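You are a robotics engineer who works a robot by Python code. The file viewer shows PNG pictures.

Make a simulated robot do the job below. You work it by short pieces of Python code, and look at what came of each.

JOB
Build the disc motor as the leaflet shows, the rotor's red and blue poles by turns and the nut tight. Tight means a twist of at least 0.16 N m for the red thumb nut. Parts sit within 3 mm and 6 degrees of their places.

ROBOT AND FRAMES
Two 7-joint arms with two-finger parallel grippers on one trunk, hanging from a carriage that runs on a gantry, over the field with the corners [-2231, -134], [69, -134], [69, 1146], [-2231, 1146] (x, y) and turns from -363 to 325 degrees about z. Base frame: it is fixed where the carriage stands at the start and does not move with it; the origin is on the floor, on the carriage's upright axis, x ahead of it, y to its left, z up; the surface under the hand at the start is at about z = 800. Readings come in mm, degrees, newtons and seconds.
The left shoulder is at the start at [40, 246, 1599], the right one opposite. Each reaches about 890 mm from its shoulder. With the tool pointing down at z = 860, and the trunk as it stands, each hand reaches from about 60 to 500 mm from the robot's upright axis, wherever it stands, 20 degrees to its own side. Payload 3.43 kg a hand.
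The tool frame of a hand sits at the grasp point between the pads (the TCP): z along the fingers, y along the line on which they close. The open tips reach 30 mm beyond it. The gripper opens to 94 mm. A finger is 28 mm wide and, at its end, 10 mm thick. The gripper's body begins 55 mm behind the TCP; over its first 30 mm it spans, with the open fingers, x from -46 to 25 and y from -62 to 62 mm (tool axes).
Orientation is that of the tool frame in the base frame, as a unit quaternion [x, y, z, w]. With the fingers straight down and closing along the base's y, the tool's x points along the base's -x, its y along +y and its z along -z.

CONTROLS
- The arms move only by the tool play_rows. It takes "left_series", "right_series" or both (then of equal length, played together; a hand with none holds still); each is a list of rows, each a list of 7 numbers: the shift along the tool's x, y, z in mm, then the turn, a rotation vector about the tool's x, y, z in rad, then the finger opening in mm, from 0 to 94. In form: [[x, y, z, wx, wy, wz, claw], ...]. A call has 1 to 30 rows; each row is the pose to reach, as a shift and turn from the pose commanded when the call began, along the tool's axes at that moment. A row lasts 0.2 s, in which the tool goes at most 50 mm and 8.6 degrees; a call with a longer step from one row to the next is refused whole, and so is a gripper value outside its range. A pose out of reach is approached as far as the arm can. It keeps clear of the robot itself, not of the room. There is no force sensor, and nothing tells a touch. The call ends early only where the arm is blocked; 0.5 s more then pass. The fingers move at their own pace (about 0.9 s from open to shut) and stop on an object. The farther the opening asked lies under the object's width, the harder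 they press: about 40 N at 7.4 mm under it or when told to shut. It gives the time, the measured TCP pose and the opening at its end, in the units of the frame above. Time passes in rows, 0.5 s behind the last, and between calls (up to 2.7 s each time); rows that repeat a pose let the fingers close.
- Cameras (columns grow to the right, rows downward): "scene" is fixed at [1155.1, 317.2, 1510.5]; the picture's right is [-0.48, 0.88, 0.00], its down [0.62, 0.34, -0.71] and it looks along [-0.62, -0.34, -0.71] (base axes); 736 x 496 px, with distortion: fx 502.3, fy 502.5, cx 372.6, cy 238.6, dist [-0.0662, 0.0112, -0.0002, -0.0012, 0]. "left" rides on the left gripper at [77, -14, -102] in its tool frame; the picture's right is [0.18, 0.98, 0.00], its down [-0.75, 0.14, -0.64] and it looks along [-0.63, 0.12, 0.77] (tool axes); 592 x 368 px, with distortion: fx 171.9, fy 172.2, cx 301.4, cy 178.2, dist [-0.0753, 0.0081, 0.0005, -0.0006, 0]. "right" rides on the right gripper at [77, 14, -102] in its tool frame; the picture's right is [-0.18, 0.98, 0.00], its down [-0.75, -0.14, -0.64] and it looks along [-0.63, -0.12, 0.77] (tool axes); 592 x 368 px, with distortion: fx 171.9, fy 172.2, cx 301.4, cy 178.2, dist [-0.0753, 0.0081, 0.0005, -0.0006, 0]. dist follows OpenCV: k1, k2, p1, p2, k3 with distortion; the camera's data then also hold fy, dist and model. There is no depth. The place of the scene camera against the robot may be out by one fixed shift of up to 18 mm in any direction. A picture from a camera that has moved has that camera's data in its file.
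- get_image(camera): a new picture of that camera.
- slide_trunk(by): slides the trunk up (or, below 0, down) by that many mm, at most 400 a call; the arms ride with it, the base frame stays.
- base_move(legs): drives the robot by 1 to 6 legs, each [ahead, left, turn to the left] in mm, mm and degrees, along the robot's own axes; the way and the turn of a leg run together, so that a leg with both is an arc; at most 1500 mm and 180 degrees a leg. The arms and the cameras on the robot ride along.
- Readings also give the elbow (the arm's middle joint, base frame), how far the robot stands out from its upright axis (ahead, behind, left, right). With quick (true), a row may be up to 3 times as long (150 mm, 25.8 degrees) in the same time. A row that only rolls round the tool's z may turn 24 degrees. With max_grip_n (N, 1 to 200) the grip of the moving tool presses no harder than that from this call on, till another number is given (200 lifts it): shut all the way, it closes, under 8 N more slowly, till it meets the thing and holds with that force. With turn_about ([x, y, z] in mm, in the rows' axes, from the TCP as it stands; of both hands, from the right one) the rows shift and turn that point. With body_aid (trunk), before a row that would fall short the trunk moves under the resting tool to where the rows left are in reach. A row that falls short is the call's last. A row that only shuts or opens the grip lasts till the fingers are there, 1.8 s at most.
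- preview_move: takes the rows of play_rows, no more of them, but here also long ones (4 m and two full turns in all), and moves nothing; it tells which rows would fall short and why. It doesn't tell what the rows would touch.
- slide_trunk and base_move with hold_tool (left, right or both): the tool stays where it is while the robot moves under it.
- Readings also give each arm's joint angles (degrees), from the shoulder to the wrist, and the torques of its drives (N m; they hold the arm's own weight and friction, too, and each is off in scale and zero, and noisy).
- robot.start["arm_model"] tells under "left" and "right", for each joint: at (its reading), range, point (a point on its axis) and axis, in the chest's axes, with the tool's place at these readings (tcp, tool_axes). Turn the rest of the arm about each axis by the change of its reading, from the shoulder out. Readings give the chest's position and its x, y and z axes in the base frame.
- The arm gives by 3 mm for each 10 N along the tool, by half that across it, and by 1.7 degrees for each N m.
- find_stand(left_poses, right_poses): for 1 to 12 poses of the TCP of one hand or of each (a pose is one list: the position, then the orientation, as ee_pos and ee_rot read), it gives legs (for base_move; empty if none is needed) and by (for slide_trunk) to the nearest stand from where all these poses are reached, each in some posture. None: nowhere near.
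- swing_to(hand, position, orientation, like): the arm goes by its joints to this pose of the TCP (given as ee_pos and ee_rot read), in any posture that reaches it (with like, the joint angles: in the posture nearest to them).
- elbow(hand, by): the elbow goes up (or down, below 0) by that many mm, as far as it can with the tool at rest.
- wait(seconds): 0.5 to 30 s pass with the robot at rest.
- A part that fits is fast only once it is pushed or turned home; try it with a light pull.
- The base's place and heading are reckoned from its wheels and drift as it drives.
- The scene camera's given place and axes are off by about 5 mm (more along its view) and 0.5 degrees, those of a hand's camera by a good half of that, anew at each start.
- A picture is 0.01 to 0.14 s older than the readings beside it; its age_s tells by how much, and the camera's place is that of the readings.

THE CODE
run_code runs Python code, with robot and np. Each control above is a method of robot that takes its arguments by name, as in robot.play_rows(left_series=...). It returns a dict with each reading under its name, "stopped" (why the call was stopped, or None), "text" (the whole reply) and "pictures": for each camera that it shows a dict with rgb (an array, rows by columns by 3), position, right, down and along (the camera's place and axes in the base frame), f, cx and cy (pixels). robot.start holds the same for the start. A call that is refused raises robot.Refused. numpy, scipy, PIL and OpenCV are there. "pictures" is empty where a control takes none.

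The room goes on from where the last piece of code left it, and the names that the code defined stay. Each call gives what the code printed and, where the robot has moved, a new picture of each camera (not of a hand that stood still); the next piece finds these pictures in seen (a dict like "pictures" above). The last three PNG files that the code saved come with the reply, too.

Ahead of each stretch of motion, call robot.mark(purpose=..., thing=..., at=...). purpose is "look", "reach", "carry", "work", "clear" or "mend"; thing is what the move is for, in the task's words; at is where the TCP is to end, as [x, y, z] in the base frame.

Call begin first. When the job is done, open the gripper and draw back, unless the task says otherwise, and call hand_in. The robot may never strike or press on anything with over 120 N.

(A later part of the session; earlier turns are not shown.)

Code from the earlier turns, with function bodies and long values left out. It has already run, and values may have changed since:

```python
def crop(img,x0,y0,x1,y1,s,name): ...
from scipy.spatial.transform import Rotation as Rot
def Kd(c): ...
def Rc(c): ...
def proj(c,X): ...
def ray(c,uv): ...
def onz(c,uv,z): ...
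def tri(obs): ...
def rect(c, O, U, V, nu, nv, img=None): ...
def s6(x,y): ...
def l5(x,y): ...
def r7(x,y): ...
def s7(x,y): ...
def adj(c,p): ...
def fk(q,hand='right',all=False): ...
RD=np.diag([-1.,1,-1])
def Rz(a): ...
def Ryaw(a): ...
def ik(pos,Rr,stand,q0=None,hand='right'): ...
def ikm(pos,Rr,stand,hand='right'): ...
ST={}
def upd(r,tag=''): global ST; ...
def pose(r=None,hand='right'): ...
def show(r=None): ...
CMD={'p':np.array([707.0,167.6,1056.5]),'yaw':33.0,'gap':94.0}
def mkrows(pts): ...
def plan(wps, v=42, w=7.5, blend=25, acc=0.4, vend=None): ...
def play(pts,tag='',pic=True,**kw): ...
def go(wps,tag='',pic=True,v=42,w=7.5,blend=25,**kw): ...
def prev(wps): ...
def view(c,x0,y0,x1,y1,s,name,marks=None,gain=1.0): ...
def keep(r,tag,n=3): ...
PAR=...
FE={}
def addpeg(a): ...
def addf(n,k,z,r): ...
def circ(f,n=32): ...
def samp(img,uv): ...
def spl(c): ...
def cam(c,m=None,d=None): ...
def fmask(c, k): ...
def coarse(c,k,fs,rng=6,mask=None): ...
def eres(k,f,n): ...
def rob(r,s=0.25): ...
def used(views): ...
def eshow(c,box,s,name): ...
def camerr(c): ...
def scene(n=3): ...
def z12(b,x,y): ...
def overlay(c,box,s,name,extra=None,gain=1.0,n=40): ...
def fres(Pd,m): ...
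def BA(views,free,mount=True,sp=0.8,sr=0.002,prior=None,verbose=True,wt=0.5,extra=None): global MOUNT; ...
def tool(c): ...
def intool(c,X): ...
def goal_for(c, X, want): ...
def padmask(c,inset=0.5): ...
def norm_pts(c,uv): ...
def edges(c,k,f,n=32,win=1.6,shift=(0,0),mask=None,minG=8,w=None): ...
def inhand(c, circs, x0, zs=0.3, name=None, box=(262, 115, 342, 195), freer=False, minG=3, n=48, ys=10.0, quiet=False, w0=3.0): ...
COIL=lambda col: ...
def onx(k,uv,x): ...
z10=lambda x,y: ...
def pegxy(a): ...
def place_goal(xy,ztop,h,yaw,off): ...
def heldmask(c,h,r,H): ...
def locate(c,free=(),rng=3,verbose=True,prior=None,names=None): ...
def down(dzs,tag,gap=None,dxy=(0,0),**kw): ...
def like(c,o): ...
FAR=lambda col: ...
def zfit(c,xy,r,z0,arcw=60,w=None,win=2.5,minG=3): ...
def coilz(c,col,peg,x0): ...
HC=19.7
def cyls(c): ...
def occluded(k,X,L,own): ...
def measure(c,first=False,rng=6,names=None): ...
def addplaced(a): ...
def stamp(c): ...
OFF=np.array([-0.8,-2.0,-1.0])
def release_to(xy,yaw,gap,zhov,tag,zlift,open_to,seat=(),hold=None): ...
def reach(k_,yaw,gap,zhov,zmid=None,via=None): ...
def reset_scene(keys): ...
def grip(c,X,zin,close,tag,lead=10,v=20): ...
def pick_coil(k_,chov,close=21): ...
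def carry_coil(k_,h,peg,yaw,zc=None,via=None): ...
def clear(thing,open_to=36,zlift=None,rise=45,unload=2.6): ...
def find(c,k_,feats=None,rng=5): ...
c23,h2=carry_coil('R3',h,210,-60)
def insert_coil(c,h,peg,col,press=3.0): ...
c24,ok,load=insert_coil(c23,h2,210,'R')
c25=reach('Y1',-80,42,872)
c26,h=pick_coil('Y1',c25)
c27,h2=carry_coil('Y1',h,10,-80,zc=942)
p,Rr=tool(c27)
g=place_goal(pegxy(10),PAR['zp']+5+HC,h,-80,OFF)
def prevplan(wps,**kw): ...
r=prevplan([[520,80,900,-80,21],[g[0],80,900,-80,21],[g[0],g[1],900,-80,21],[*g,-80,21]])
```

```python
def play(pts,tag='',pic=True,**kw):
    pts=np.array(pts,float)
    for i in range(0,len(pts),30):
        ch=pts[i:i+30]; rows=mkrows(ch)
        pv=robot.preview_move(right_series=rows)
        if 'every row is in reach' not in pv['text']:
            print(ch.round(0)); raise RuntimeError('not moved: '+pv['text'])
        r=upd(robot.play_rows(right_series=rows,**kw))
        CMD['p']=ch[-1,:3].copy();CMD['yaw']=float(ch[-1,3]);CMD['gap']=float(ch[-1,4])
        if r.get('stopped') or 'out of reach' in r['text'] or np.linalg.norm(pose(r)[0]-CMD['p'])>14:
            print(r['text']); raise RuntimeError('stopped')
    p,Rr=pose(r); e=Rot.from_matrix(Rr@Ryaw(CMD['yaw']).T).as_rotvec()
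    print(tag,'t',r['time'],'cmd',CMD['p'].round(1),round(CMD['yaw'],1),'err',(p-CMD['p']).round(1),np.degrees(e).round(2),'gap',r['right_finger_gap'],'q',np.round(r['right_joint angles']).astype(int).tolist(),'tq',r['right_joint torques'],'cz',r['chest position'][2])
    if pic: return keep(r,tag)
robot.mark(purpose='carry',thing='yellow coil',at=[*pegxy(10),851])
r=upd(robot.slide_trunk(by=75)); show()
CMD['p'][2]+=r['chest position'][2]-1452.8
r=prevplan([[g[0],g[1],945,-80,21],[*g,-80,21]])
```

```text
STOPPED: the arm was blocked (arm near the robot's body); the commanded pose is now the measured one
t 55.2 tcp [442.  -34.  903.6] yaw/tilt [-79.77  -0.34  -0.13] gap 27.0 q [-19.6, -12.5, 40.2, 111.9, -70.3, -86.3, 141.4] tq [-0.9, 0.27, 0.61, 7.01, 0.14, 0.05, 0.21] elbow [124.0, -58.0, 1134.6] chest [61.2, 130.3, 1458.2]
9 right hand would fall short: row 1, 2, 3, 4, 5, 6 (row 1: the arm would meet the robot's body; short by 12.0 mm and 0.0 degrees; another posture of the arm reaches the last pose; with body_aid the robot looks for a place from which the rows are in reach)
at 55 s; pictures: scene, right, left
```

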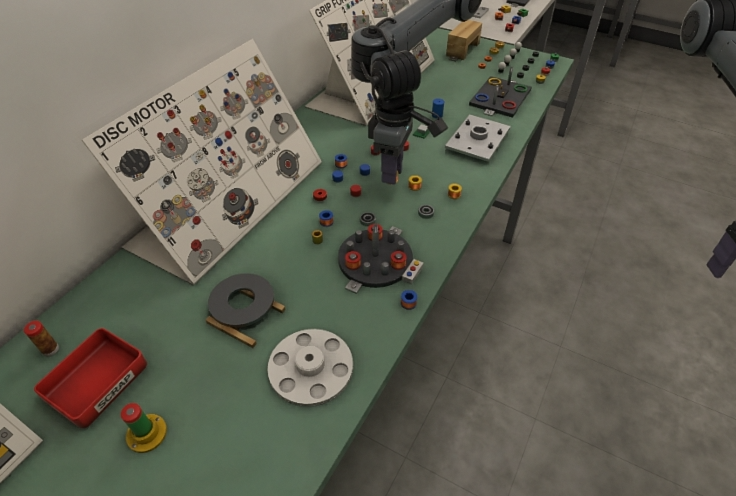

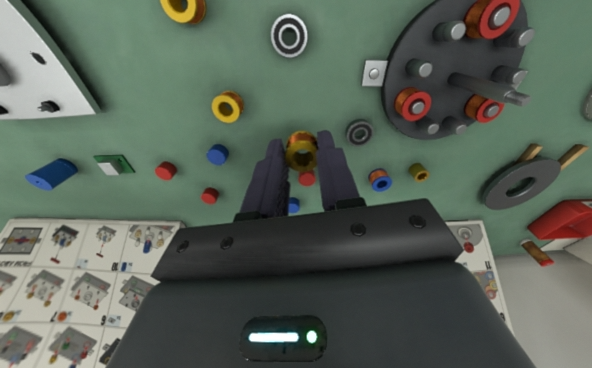

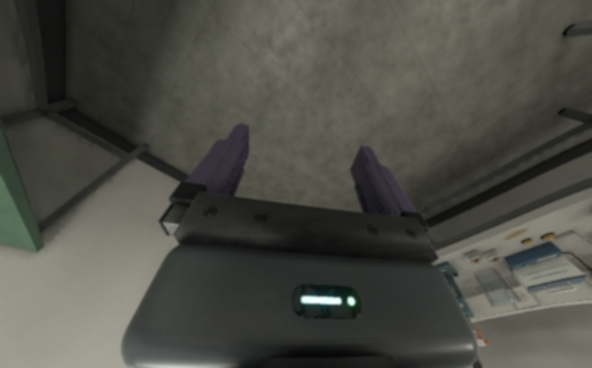

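```python
c28=stamp(keep(ST,'resync')); c28['extra_mask']=c27['extra_mask']; locate(c28)
def resync(c):
    global CMDR
    p,Rt=tool(c); CMD['p']=p.copy(); CMD['yaw']=float(Rot.from_matrix(Rt@RD.T).as_euler('zyx',degrees=True)[0]); CMDR=Rt.copy(); print('resync',CMD)
CMDR=None
def mkrows(pts):
    R0_=Ryaw(CMD['yaw']) if CMDR is None else CMDR; rows=[]
    e0=Rot.from_matrix(R0_.T@Ryaw(CMD['yaw']))
    for x,y,z,yaw,g in pts:
        d=R0_.T@(np.array([x,y,z])-CMD['p'])
        w=np.array([0,0,-np.radians(yaw-CMD['yaw'])])
        if CMDR is not None: w=(e0*Rot.from_rotvec(w)).as_rotvec()
        rows.append([float(d[0]),float(d[1]),float(d[2]),float(w[0]),float(w[1]),float(w[2]),float(g)])
    return rows
resync(c28)
OFF=np.array([0.,0.,0.])
g=place_goal(pegxy(10),PAR['zp']+5+HC,h,-80,OFF)
wp=[[520,66,898,-80,21],[g[0]+4,66,898,-80,21],[g[0],g[1],898,-80,21],[*g,-80,21]]
r=prevplan(wp); print(plan(wp).round(0))
```

```text
resync d [-1.44 -0.77 -0.46] [-0.07  0.1  -0.02] n 392 med 0.224 tcp-cmd [-1.08  0.44 -2.2 ] [-0.14 -0.19  0.18]
resync {'p': array([440.13508203, -34.48481404, 901.83768314]), 'yaw': -79.82025288839543, 'gap': 21.0}
10 every row is in reach
[[449. -23. 901. -80.  21.]
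 [468.   1. 901. -80.  21.]
 [491.  30. 899. -80.  21.]
 [516.  57. 898. -80.  21.]
 [551.  66. 898. -80.  21.]
 [589.  66. 898. -80.  21.]
 [626.  65. 898. -80.  21.]
 [641.  40. 898. -80.  21.]
 [640.  22. 889. -80.  21.]
 [639.  22. 878. -80.  21.]]
at 55 s; pictures: scene
```

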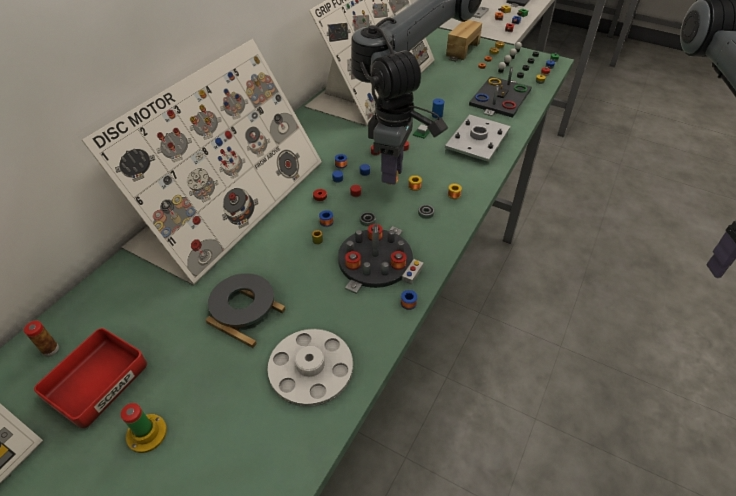

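```python
c29=stamp(go(wp,'hov10')); CMDR=None
def check_hover(c,h,peg,col):
    c['extra_mask']=heldmask(c,h,14,20); c['skip']|={'p%d'%peg}
    locate(c); h2=inhand(c,COIL(col),h,0.2,'b.png',ys=0.4)
    print('peg in tool',intool(c,FE['p%d'%peg](PAR)).round(2))
    overlay(c,(150,0,470,220),5,'c.png'); return h2
h2=check_hover(c29,h,10,'Y')
```

```text
hov10 t 57.6 cmd [639.5  21.6 878. ] -80.0 err [-0.4 -2.1  1.3] [-0.07 -0.09  0.07] gap 27.0 q [6, 9, 25, 76, -52, -84, 138] tq [9.11, 3.7, 1.02, 8.0, -0.13, 0.28, 0.24] cz 1456.2

  hov10 d [-0.46 -0.27  0.08] [ 0.03  0.15 -0.04] n 393 med 0.244 tcp-cmd [-0.42 -1.05  0.85] [-0.04  0.11  0.11]
in hand [-1.33  0.42 15.94] dr [ 0.15 -0.05] n [43, 15] med [0.32, 0.41]
peg in tool [-0.52  0.99 41.5 ]
at 58 s; pictures: scene, right, b.png, c.png
```

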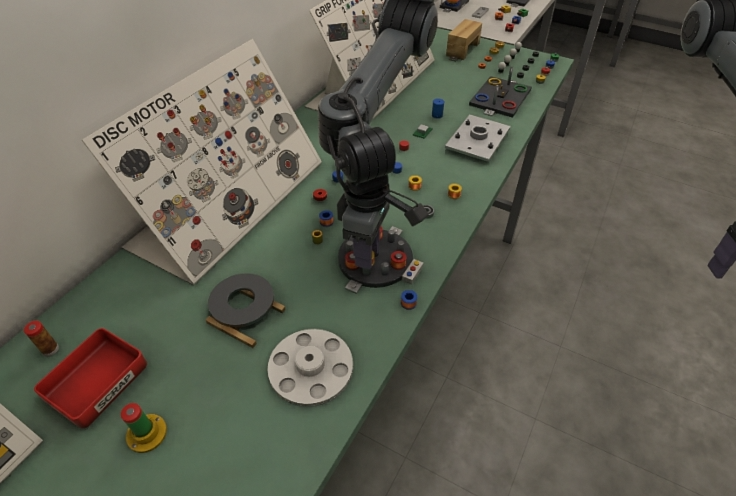

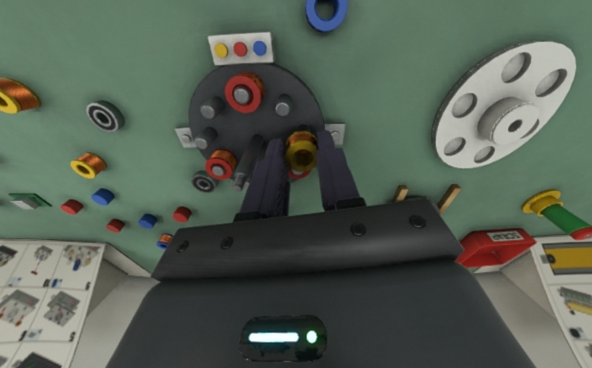

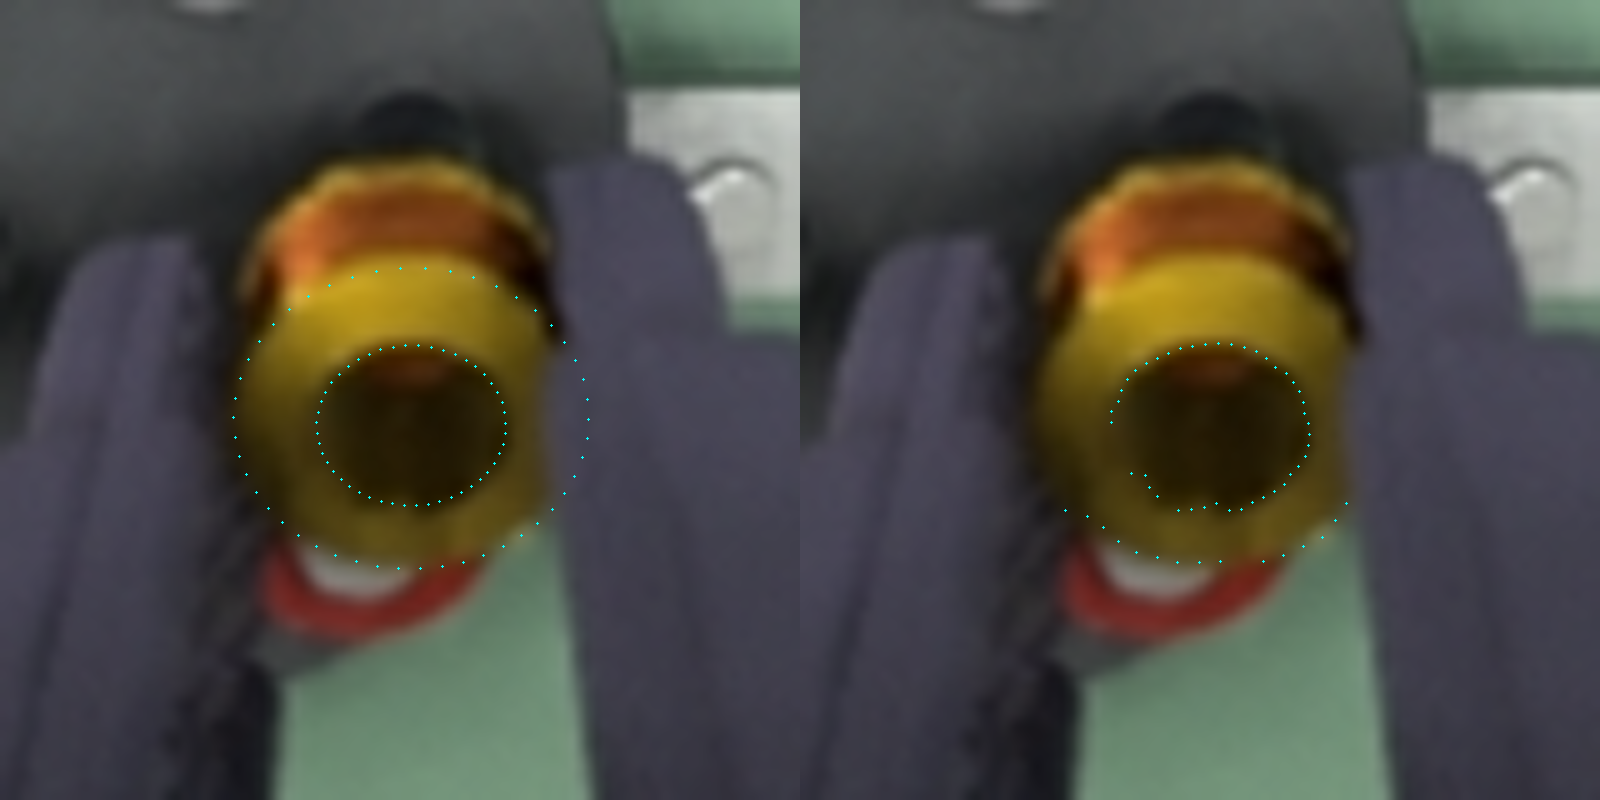

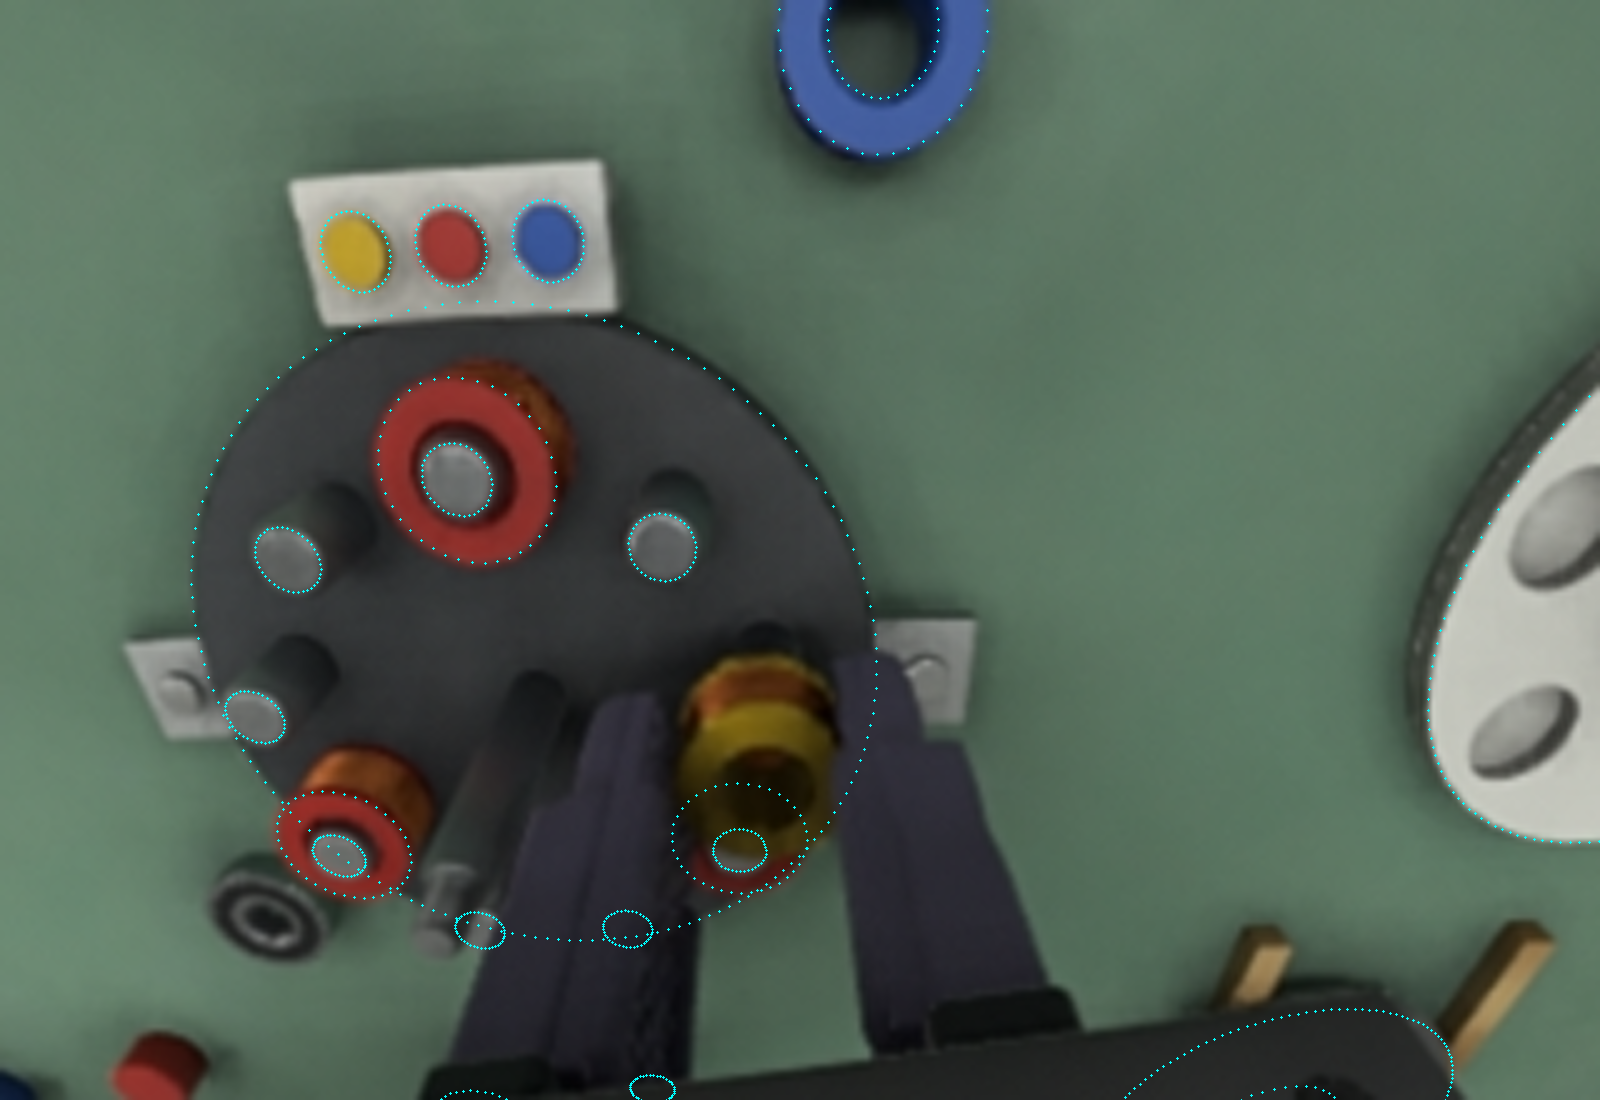

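```python
c30,ok,load=insert_coil(c29,h2,10,'Y'); print(ok)
assert ok
p=CMD['p'].copy(); robot.mark(purpose='clear',thing='yellow coil',at=[p[0],p[1],p[2]+80])
p[2]+=load-0.4
play([[*p,-80,21],[*p,-80,36]],'open',pic=False); z0=ST['chest position'][2]
r=upd(robot.slide_trunk(by=78)); show(); CMD['p'][2]+=r['chest position'][2]-z0; addplaced(10)
x,y=PAR['Y2x'],PAR['Y2y']
prevplan([[x,y,CMD['p'][2],-20,42],[x,y,872,-20,42]])
prev([[x,y,928,-20,42],[x,y,838,-20,42],[x,y,897,-20,42],[577,-33,897,-20,21],[577,-33,848,-20,21],[577,-33,895,-20,21],[347,69,895,40,42],[347,69,838,40,42],[562,48,895,40,21],[562,48,848,40,21]])
```

```text
correction [ 0.41  0.89 -3.85]
seat10 t 59.1 cmd [639.9  22.4 847.6] -80.0 err [ 1.  -0.   3.1] [-0.24 -0.1   0.23] gap 27.1 q [6, 13, 19, 70, -47, -77, 139] tq [7.68, 3.26, 1.16, 5.42, 0.24, 0.87, 0.15] cz 1456.7

  seat10 d [-0.15  0.86 -0.88] [ 0.08  0.09 -0.13] n 396 med 0.267 tcp-cmd [ 0.17 -0.09  3.1 ] [-0.08  0.08  0.14]
peg in tool [-2.17 -0.38 13.4 ] held [-1.33  0.42 15.94]
seat10 coil top in tool 16.53, peg proud 3.13
load mm 2.25
True
open t 60.1 cmd [639.9  22.4 849.5] -80.0 err [1.5 0.5 1.2] [-0.24 -0.1   0.23] gap 35.6 q [7, 13, 19, 70, -47, -77, 139] tq [9.4, 4.31, 1.55, 7.08, -0.08, 0.14, 0.13] cz 1456.4
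t 61.6 tcp [642.7  23.1 929. ] yaw/tilt [-79.77  -0.1   -0.23] gap 35.6 q [6.7, 12.9, 18.6, 70.2, -47.3, -76.6, 139.0] tq [9.53, 5.11, 1.58, 7.0, -0.13, 0.13, 0.15] elbow [331.6, -90.4, 1212.1] chest [61.0, 129.3, 1534.0]
12 every row is in reach
every row is in reach
at 62 s; pictures: scene, right, left, a.png
```

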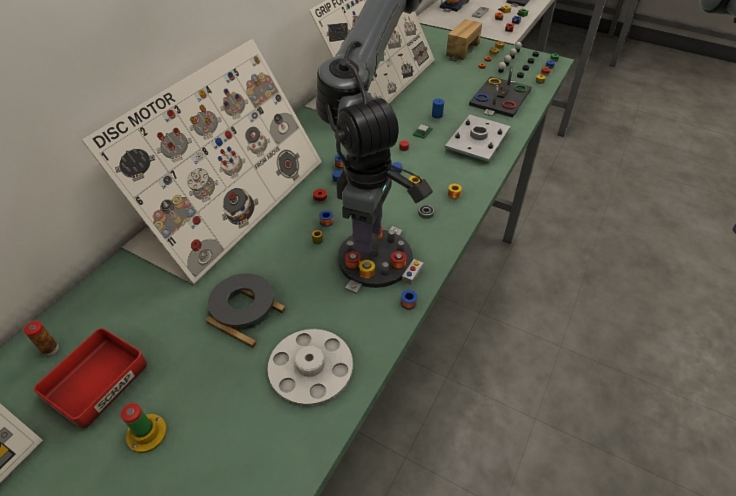

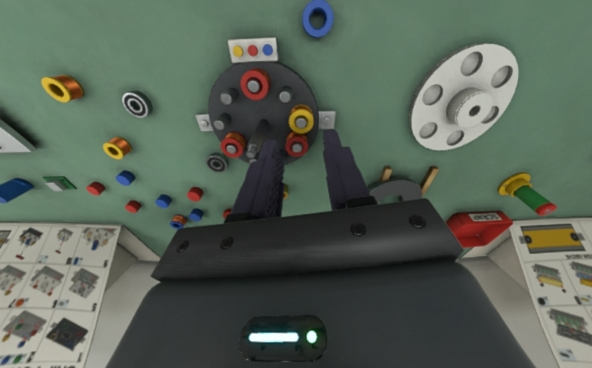

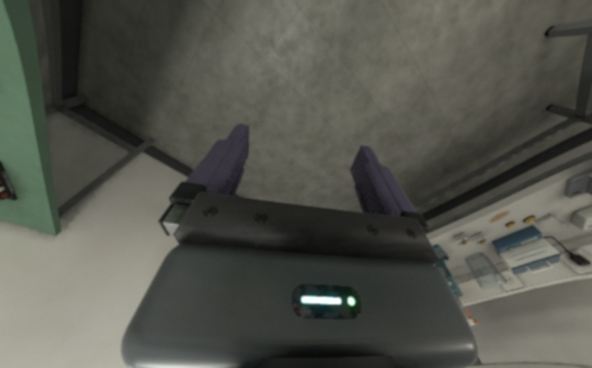

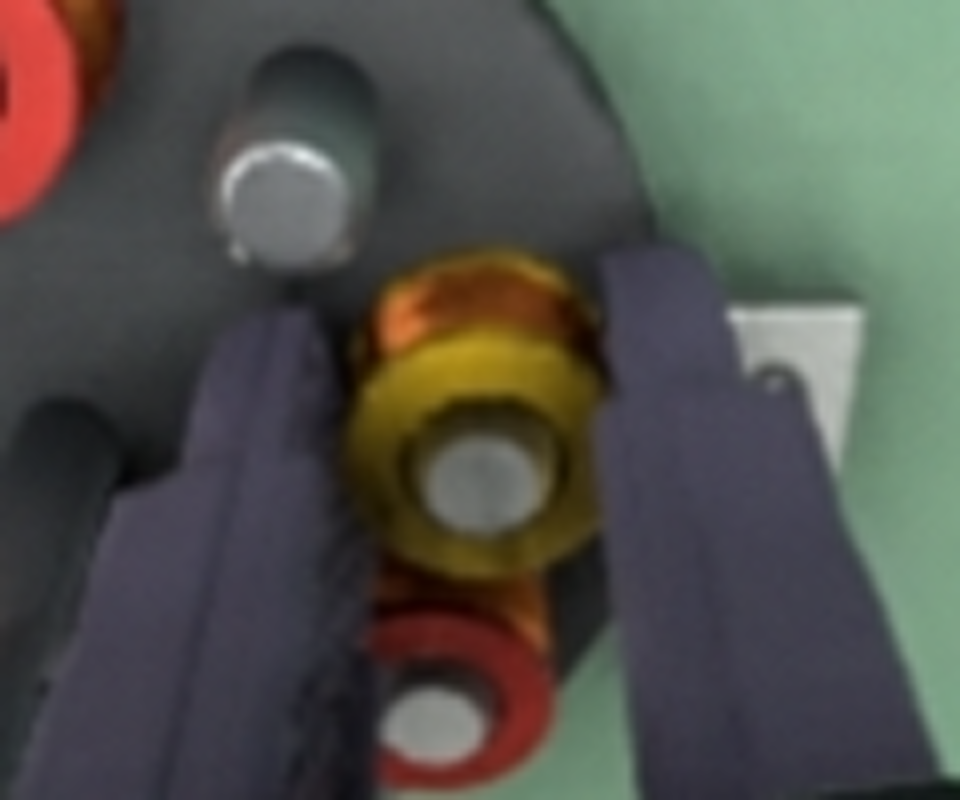

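```python
c31=stamp(keep(ST,'clear10'))
OFF=np.array([0.3,0.3,0.3])
robot.mark(purpose='reach',thing='yellow coil',at=[PAR['Y2x'],PAR['Y2y'],840])
c32=reach('Y2',-20,42,872,via=[[540,7,928,-58,42]],zmid=895)
find(c32,'Y2')
c33,h=pick_coil('Y2',c32)
c34,h2=carry_coil('Y2',h,250,-20)
```

```text
hovY2 t 64.3 cmd [362.6 -16.9 871.7] -20.0 err [ 3.5 -1.7  1.8] [-0.13 -0.09 -0.04] gap 41.8 q [-32, 30, -13, 100, -32, -56, 108] tq [-2.41, 4.36, 2.53, 6.04, -0.1, 0.31, 0.2] cz 1534.4
B3x=372.03(0.96) B3y=-197.37(1.32) Y2x=361.55(0.83) Y2y=-16.92(0.81) Y3x=345.88(0.82) Y3y=68.95(0.82)
  hovY2 d [ 0.   -0.03 -0.06] [-0.02  0.01  0.  ] n 153 med 0.217 tcp-cmd [ 2.98 -1.09  0.01] [ 0.13  0.03 -0.06]
Y2 {'Y2.o': 32, 'Y2.i': 20} moved [-1.35 -0.36] in tool [ 4.06 -0.51 48.99]
med 0.2
gripY2 t 66.8 cmd [358.6 -15.9 839.2] -20.0 err [ 2.2 -1.6  1. ] [-0.11  0.02 -0.04] gap 26.1 q [-29, 29, -17, 94, -26, -53, 104] tq [-2.04, 3.56, 1.71, 5.6, 0.09, 0.15, 0.3] cz 1534.4

  gripY2 d [ 0.   -0.24 -0.65] [-0.03  0.02 -0.  ] n 53 med 0.188 tcp-cmd [ 1.2  -0.55  1.2 ] [0.04 0.01 0.03]
expected [-1.84  0.12 17.69]
in hand [-2.48  0.37 17.69] dr [-0.08  0.06] n [43, 16] med [0.24, 0.35]
hov250 t 69.1 cmd [573.7 -32.8 879.4] -20.0 err [ 0.2 -0.4  1.5] [-0.11  0.02 -0.04] gap 26.1 q [-4, 29, 0, 72, -55, -54, 105] tq [5.48, 7.73, 3.14, 5.78, 0.05, 0.02, 0.24] cz 1535.7

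  hov250 d [-0.83 -0.36  0.86] [-0.05  0.03 -0.03] n 408 med 0.221 tcp-cmd [ 0.16 -0.26  0.23] [ 0.03 -0.01 -0.07]
in hand [-2.24  0.3  17.67] dr [0.07 0.06] n [48, 16] med [0.28, 0.29]
peg in tool [-2.42  0.93 42.32]
at 69 s; pictures: scene, right, a.png, b.png, c.png
```

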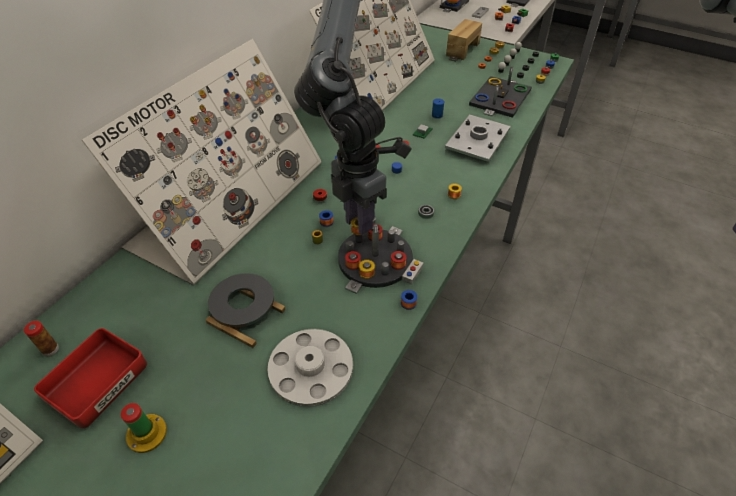

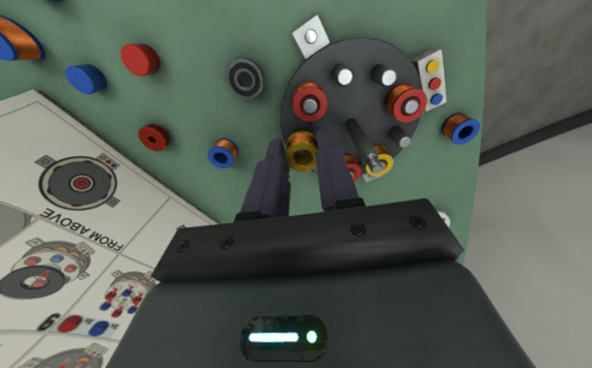

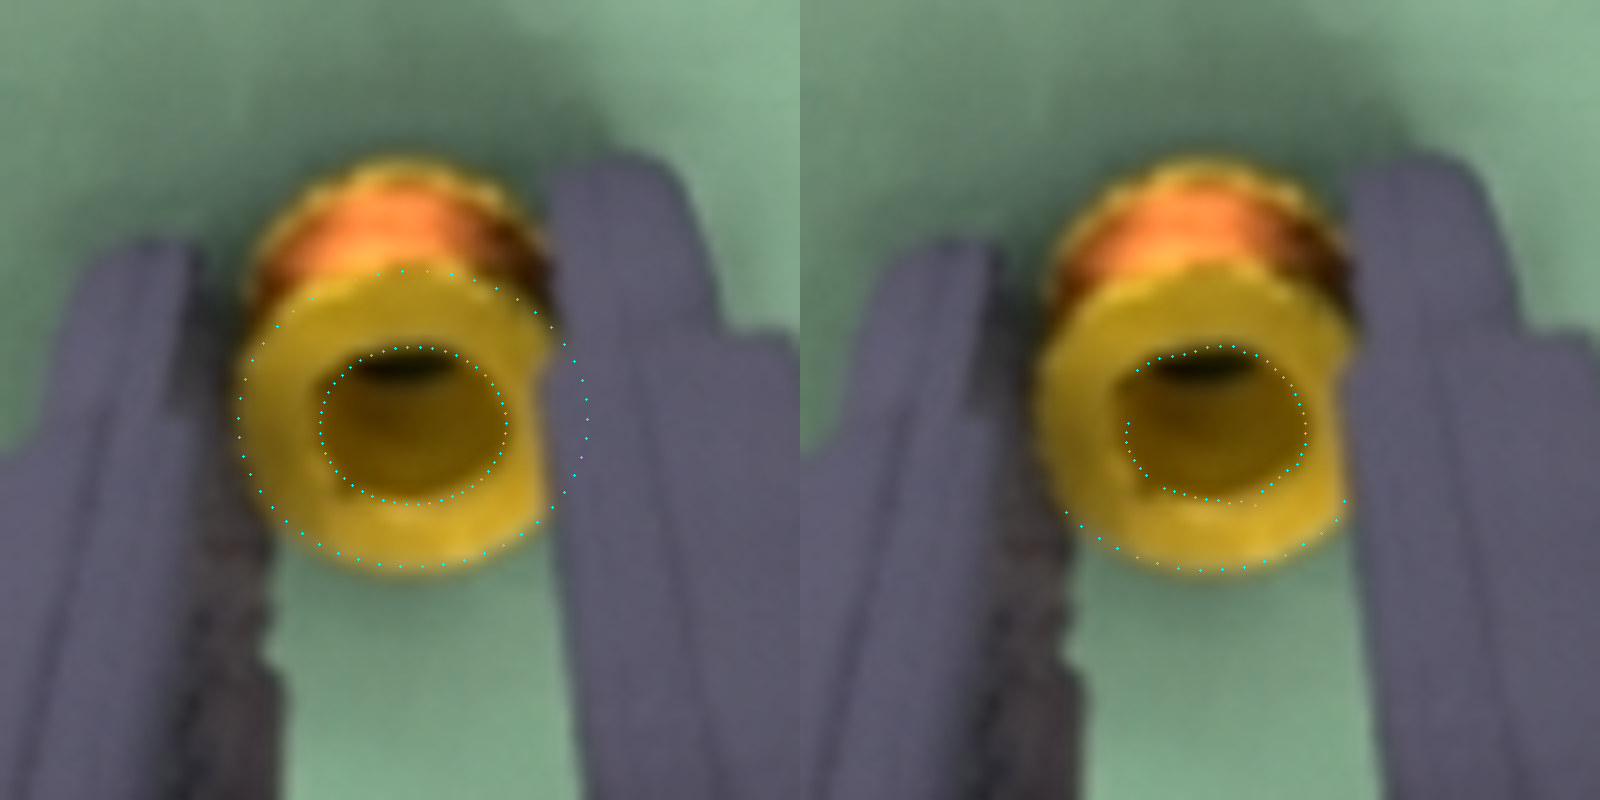

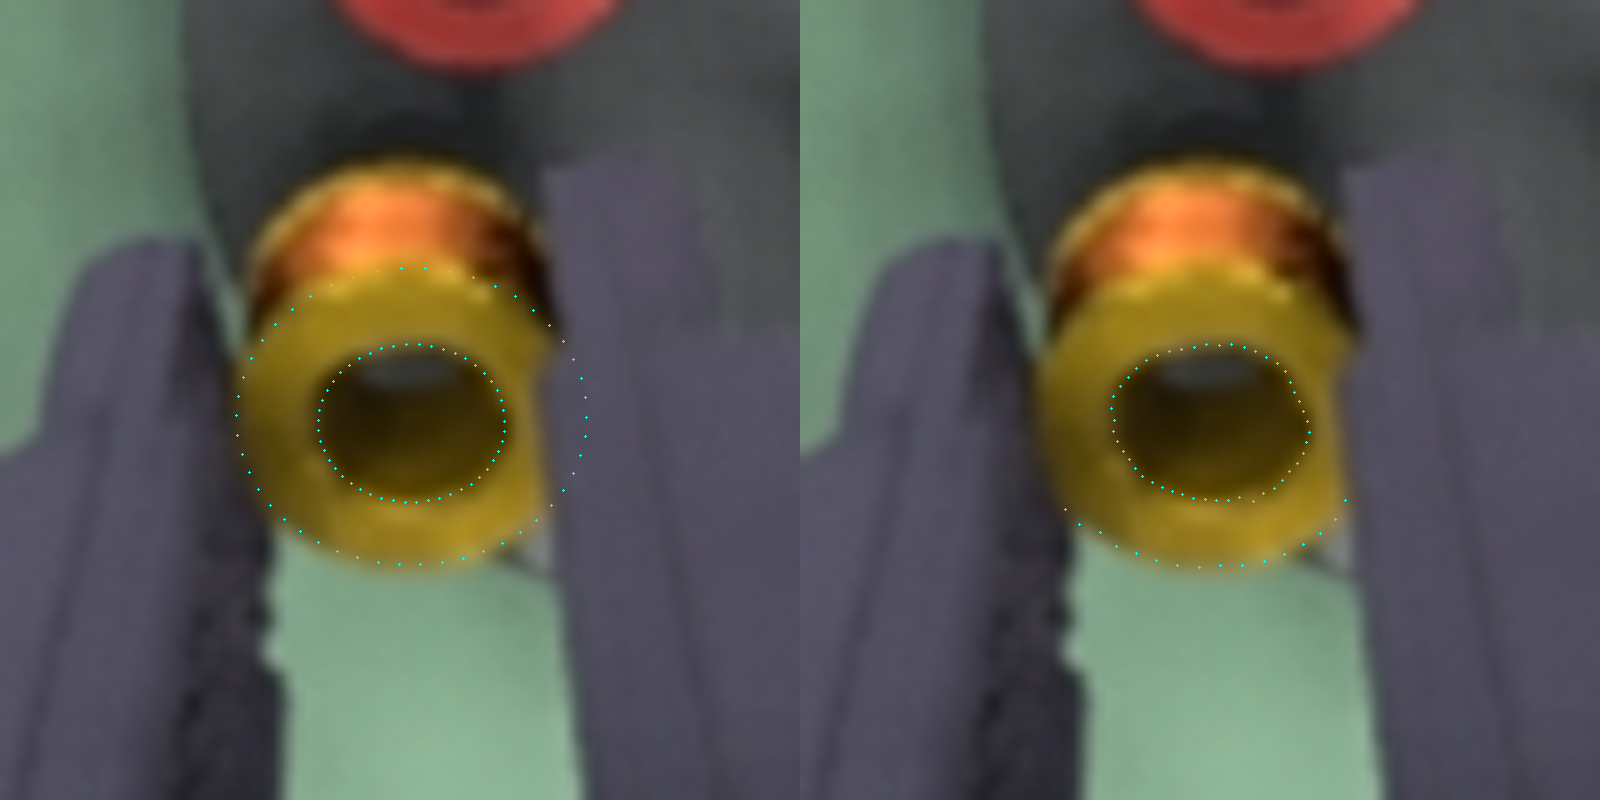

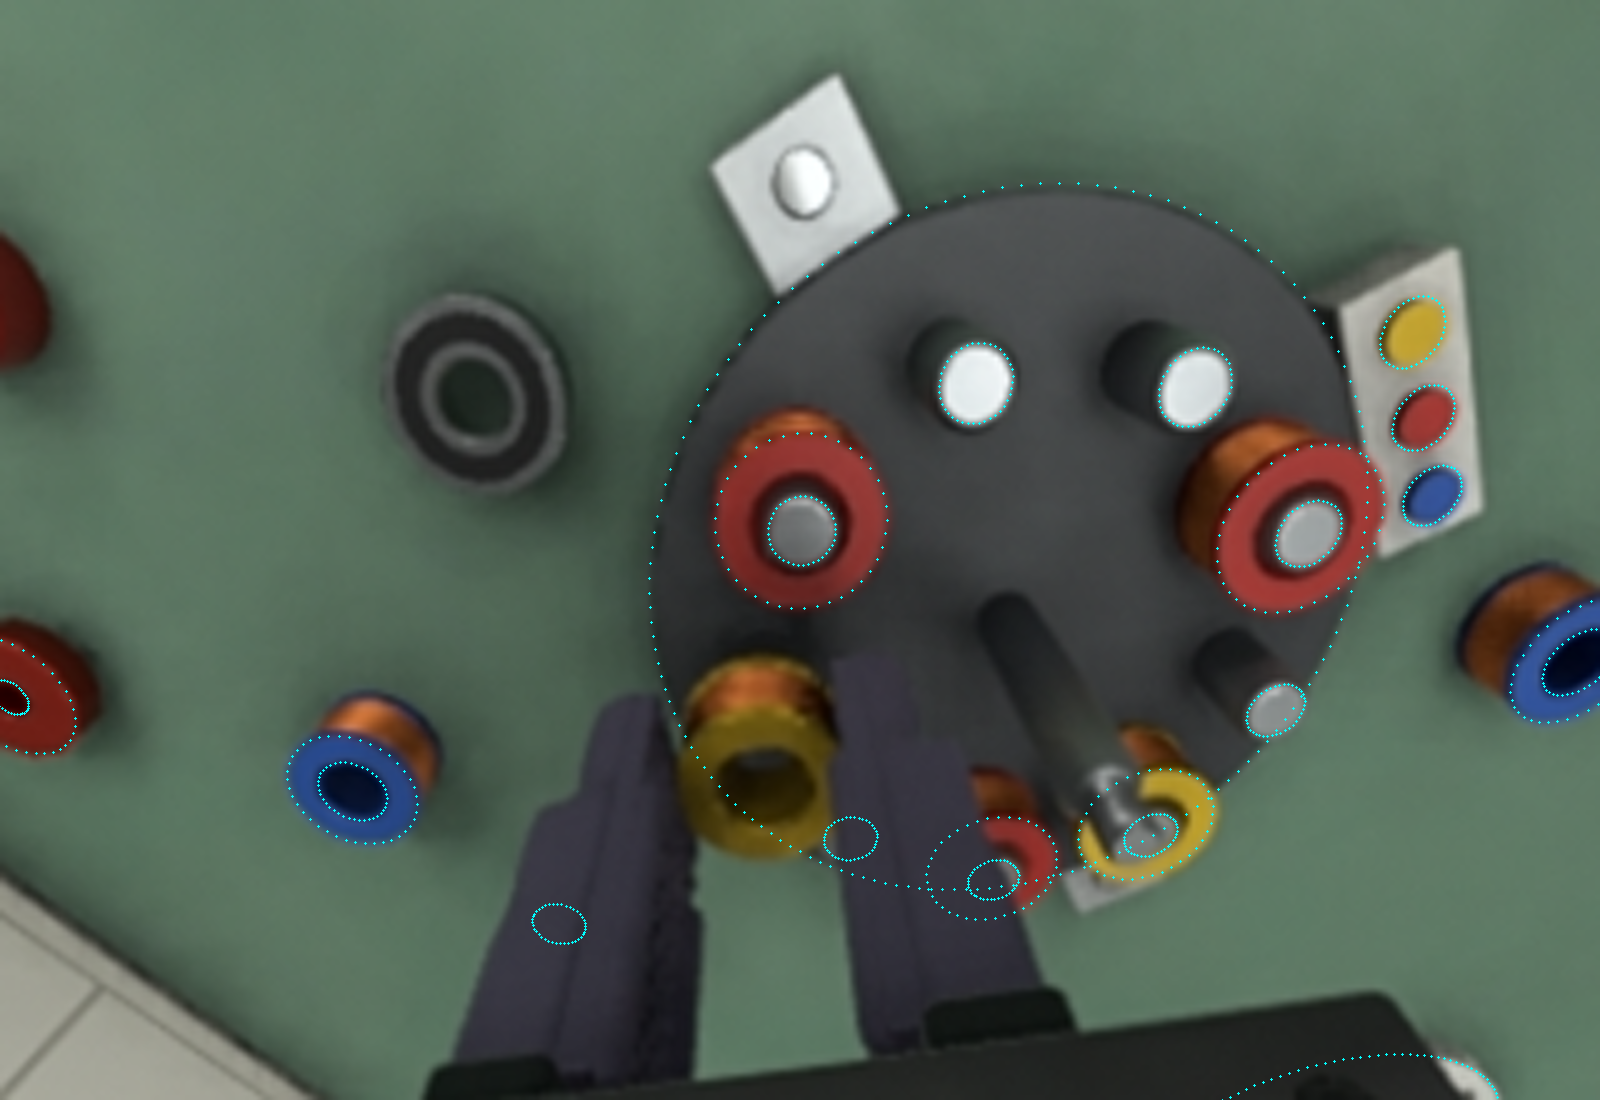

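```python
OBST=[('shaft',lambda:(PAR['ax'],PAR['ay'],6.0,890.))]
HELD=None  # (radius, bottom z in tool)
def clearance(pts):
    P_=np.vstack([np.r_[CMD['p'],CMD['yaw'],CMD['gap']],pts]); t=np.linspace(0,len(P_)-1,len(P_)*8)
    D=np.array([np.interp(t,np.arange(len(P_)),P_[:,j]) for j in range(5)]).T; best=(99,None)
    for nm,fn in OBST:
        ox,oy,r,zt=fn()
        for x,y,z,yaw,g in D:
            q=Ryaw(yaw).T@np.array([ox-x,oy-y,0]); g=max(g,HELD[2] if HELD else 0)/2; ds=[]
            for (zl,y0,y1,x0,x1) in((30,g,g+10.5,-14.5,14.5),(-2,g-1.5,g+15.5,-14.5,14.5),(-45,0,62,-46,25)):
                dh=np.hypot(max(x0-q[0],q[0]-x1,0),max(y0-abs(q[1]),abs(q[1])-y1,0))-r; ds.append(max(dh,z-zl-zt))
            if HELD: ds.append(max(np.hypot(q[0],q[1])-HELD[0]-r,z-HELD[1]-zt))
            if min(ds)<best[0]: best=(min(ds),nm,np.round([x,y,z,yaw]))
    return best
_play=play
def play(pts,tag='',pic=True,minclear=4.0,**kw):
    cl=clearance(np.array(pts,float))
    if minclear is not None and cl[0]<minclear: print(np.round(pts)); raise RuntimeError('not moved, clearance %s'%(cl,))
    return _play(pts,tag,pic,**kw)
c35,ok,load=insert_coil(c34,h2,250,'Y'); print(ok)
assert ok
clear('yellow coil',unload=load-0.4); addplaced(250)
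robot.mark(purpose='reach',thing='yellow coil',at=[PAR['Y3x'],PAR['Y3y'],840])
c36=reach('Y3',40,42,872,via=[[520,-25,894,-6,42]])
find(c36,'Y3')
c37,h=pick_coil('Y3',c36); HELD=(14,37,27)
c38,h2=carry_coil('Y3',h,130,40)
```

```text
correction [ 0.38  0.52 -2.95]
seat250 t 70.6 cmd [574.1 -32.3 850. ] -20.0 err [ 2.4 -0.6  1. ] [ 0.02  0.11 -0.04] gap 25.9 q [-2, 28, -4, 66, -49, -51, 100] tq [7.03, 7.35, 3.61, 6.22, 0.37, 0.47, 0.19] cz 1535.7

  seat250 d [ 0.31 -0.54  0.3 ] [-0.02 -0.07  0.02] n 396 med 0.285 tcp-cmd [0.8  0.22 1.88] [-0.07  0.08 -0.01]
peg in tool [-1.82 -0.33 14.52] held [-2.24  0.3  17.67]
seat250 coil top in tool 16.29, peg proud 1.77
load mm 1.65
True
clear t 72.7 cmd [574.1 -32.3 895. ] -20.0 err [ 2.2 -1.1  0.5] [ 0.11 -0.02 -0.04] gap 36.1 q [-4, 29, 2, 75, -59, -56, 107] tq [5.91, 7.84, 4.04, 5.59, -0.14, 0.31, 0.23] cz 1535.7
hovY3 t 75.3 cmd [345.6  68.7 871.7] 40.0 err [ 2.5 -1.4  1. ] [-0.03 -0.25 -0.01] gap 41.9 q [-14, 34, -38, 97, -34, -60, 71] tq [1.34, 2.49, 2.63, 5.87, 0.02, 0.34, 0.18] cz 1535.7
B1x=551.77(0.33) B1y=-122.50(0.31) Y3x=345.84(0.58) Y3y=69.54(0.59) nutx=496.61(0.31) nuty=-175.63(0.32)
  hovY3 d [ 0.9  -0.1   1.16] [-0.05 -0.19  0.03] n 151 med 0.187 tcp-cmd [ 2.   -1.28  1.25] [-0.15 -0.33 -0.02]
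Y3 {'Y3.o': 30, 'Y3.i': 20} moved [-0.04  0.59] in tool [ 0.07  3.07 50.21]
med 0.18
gripY3 t 77.1 cmd [343.7  70.9 838. ] 40.0 err [0.4 0.6 0.5] [ 0.08 -0.22 -0.01] gap 25.4 q [-10, 33, -44, 90, -28, -56, 68] tq [1.2, 2.77, 1.73, 5.87, -0.1, 0.16, 0.16] cz 1536.2

  gripY3 d [0.23 0.1  0.51] [-0.02 -0.05  0.02] n 53 med 0.212 tcp-cmd [0.06 0.09 0.89] [-0.03 -0.23 -0.12]
expected [-0.6  -2.35 16.15]
in hand [-1.05 -0.13 16.12] dr [-0.05  0.03] n [29, 16] med [0.46, 0.13]
hov130 t 79.4 cmd [561.1  47.7 877.9] 40.0 err [ 1.8 -0.7 -0.4] [ 0.08 -0.22 -0.01] gap 25.3 q [7, 33, -24, 71, -55, -49, 64] tq [8.28, 6.66, 4.17, 5.06, 0.07, 0.26, 0.2] cz 1535.7

  hov130 d [-0.47  0.73  0.16] [ 0.1  -0.06 -0.09] n 281 med 0.278 tcp-cmd [ 1.49 -0.41 -0.3 ] [ 0.03 -0.23 -0.19]
in hand [-0.35 -0.04 16.14] dr [-0.07 -0.02] n [37, 12] med [0.16, 0.34]
peg in tool [-0.46  1.27 40.22]
at 79 s; pictures: scene, right, a.png, b.png, c.png
```

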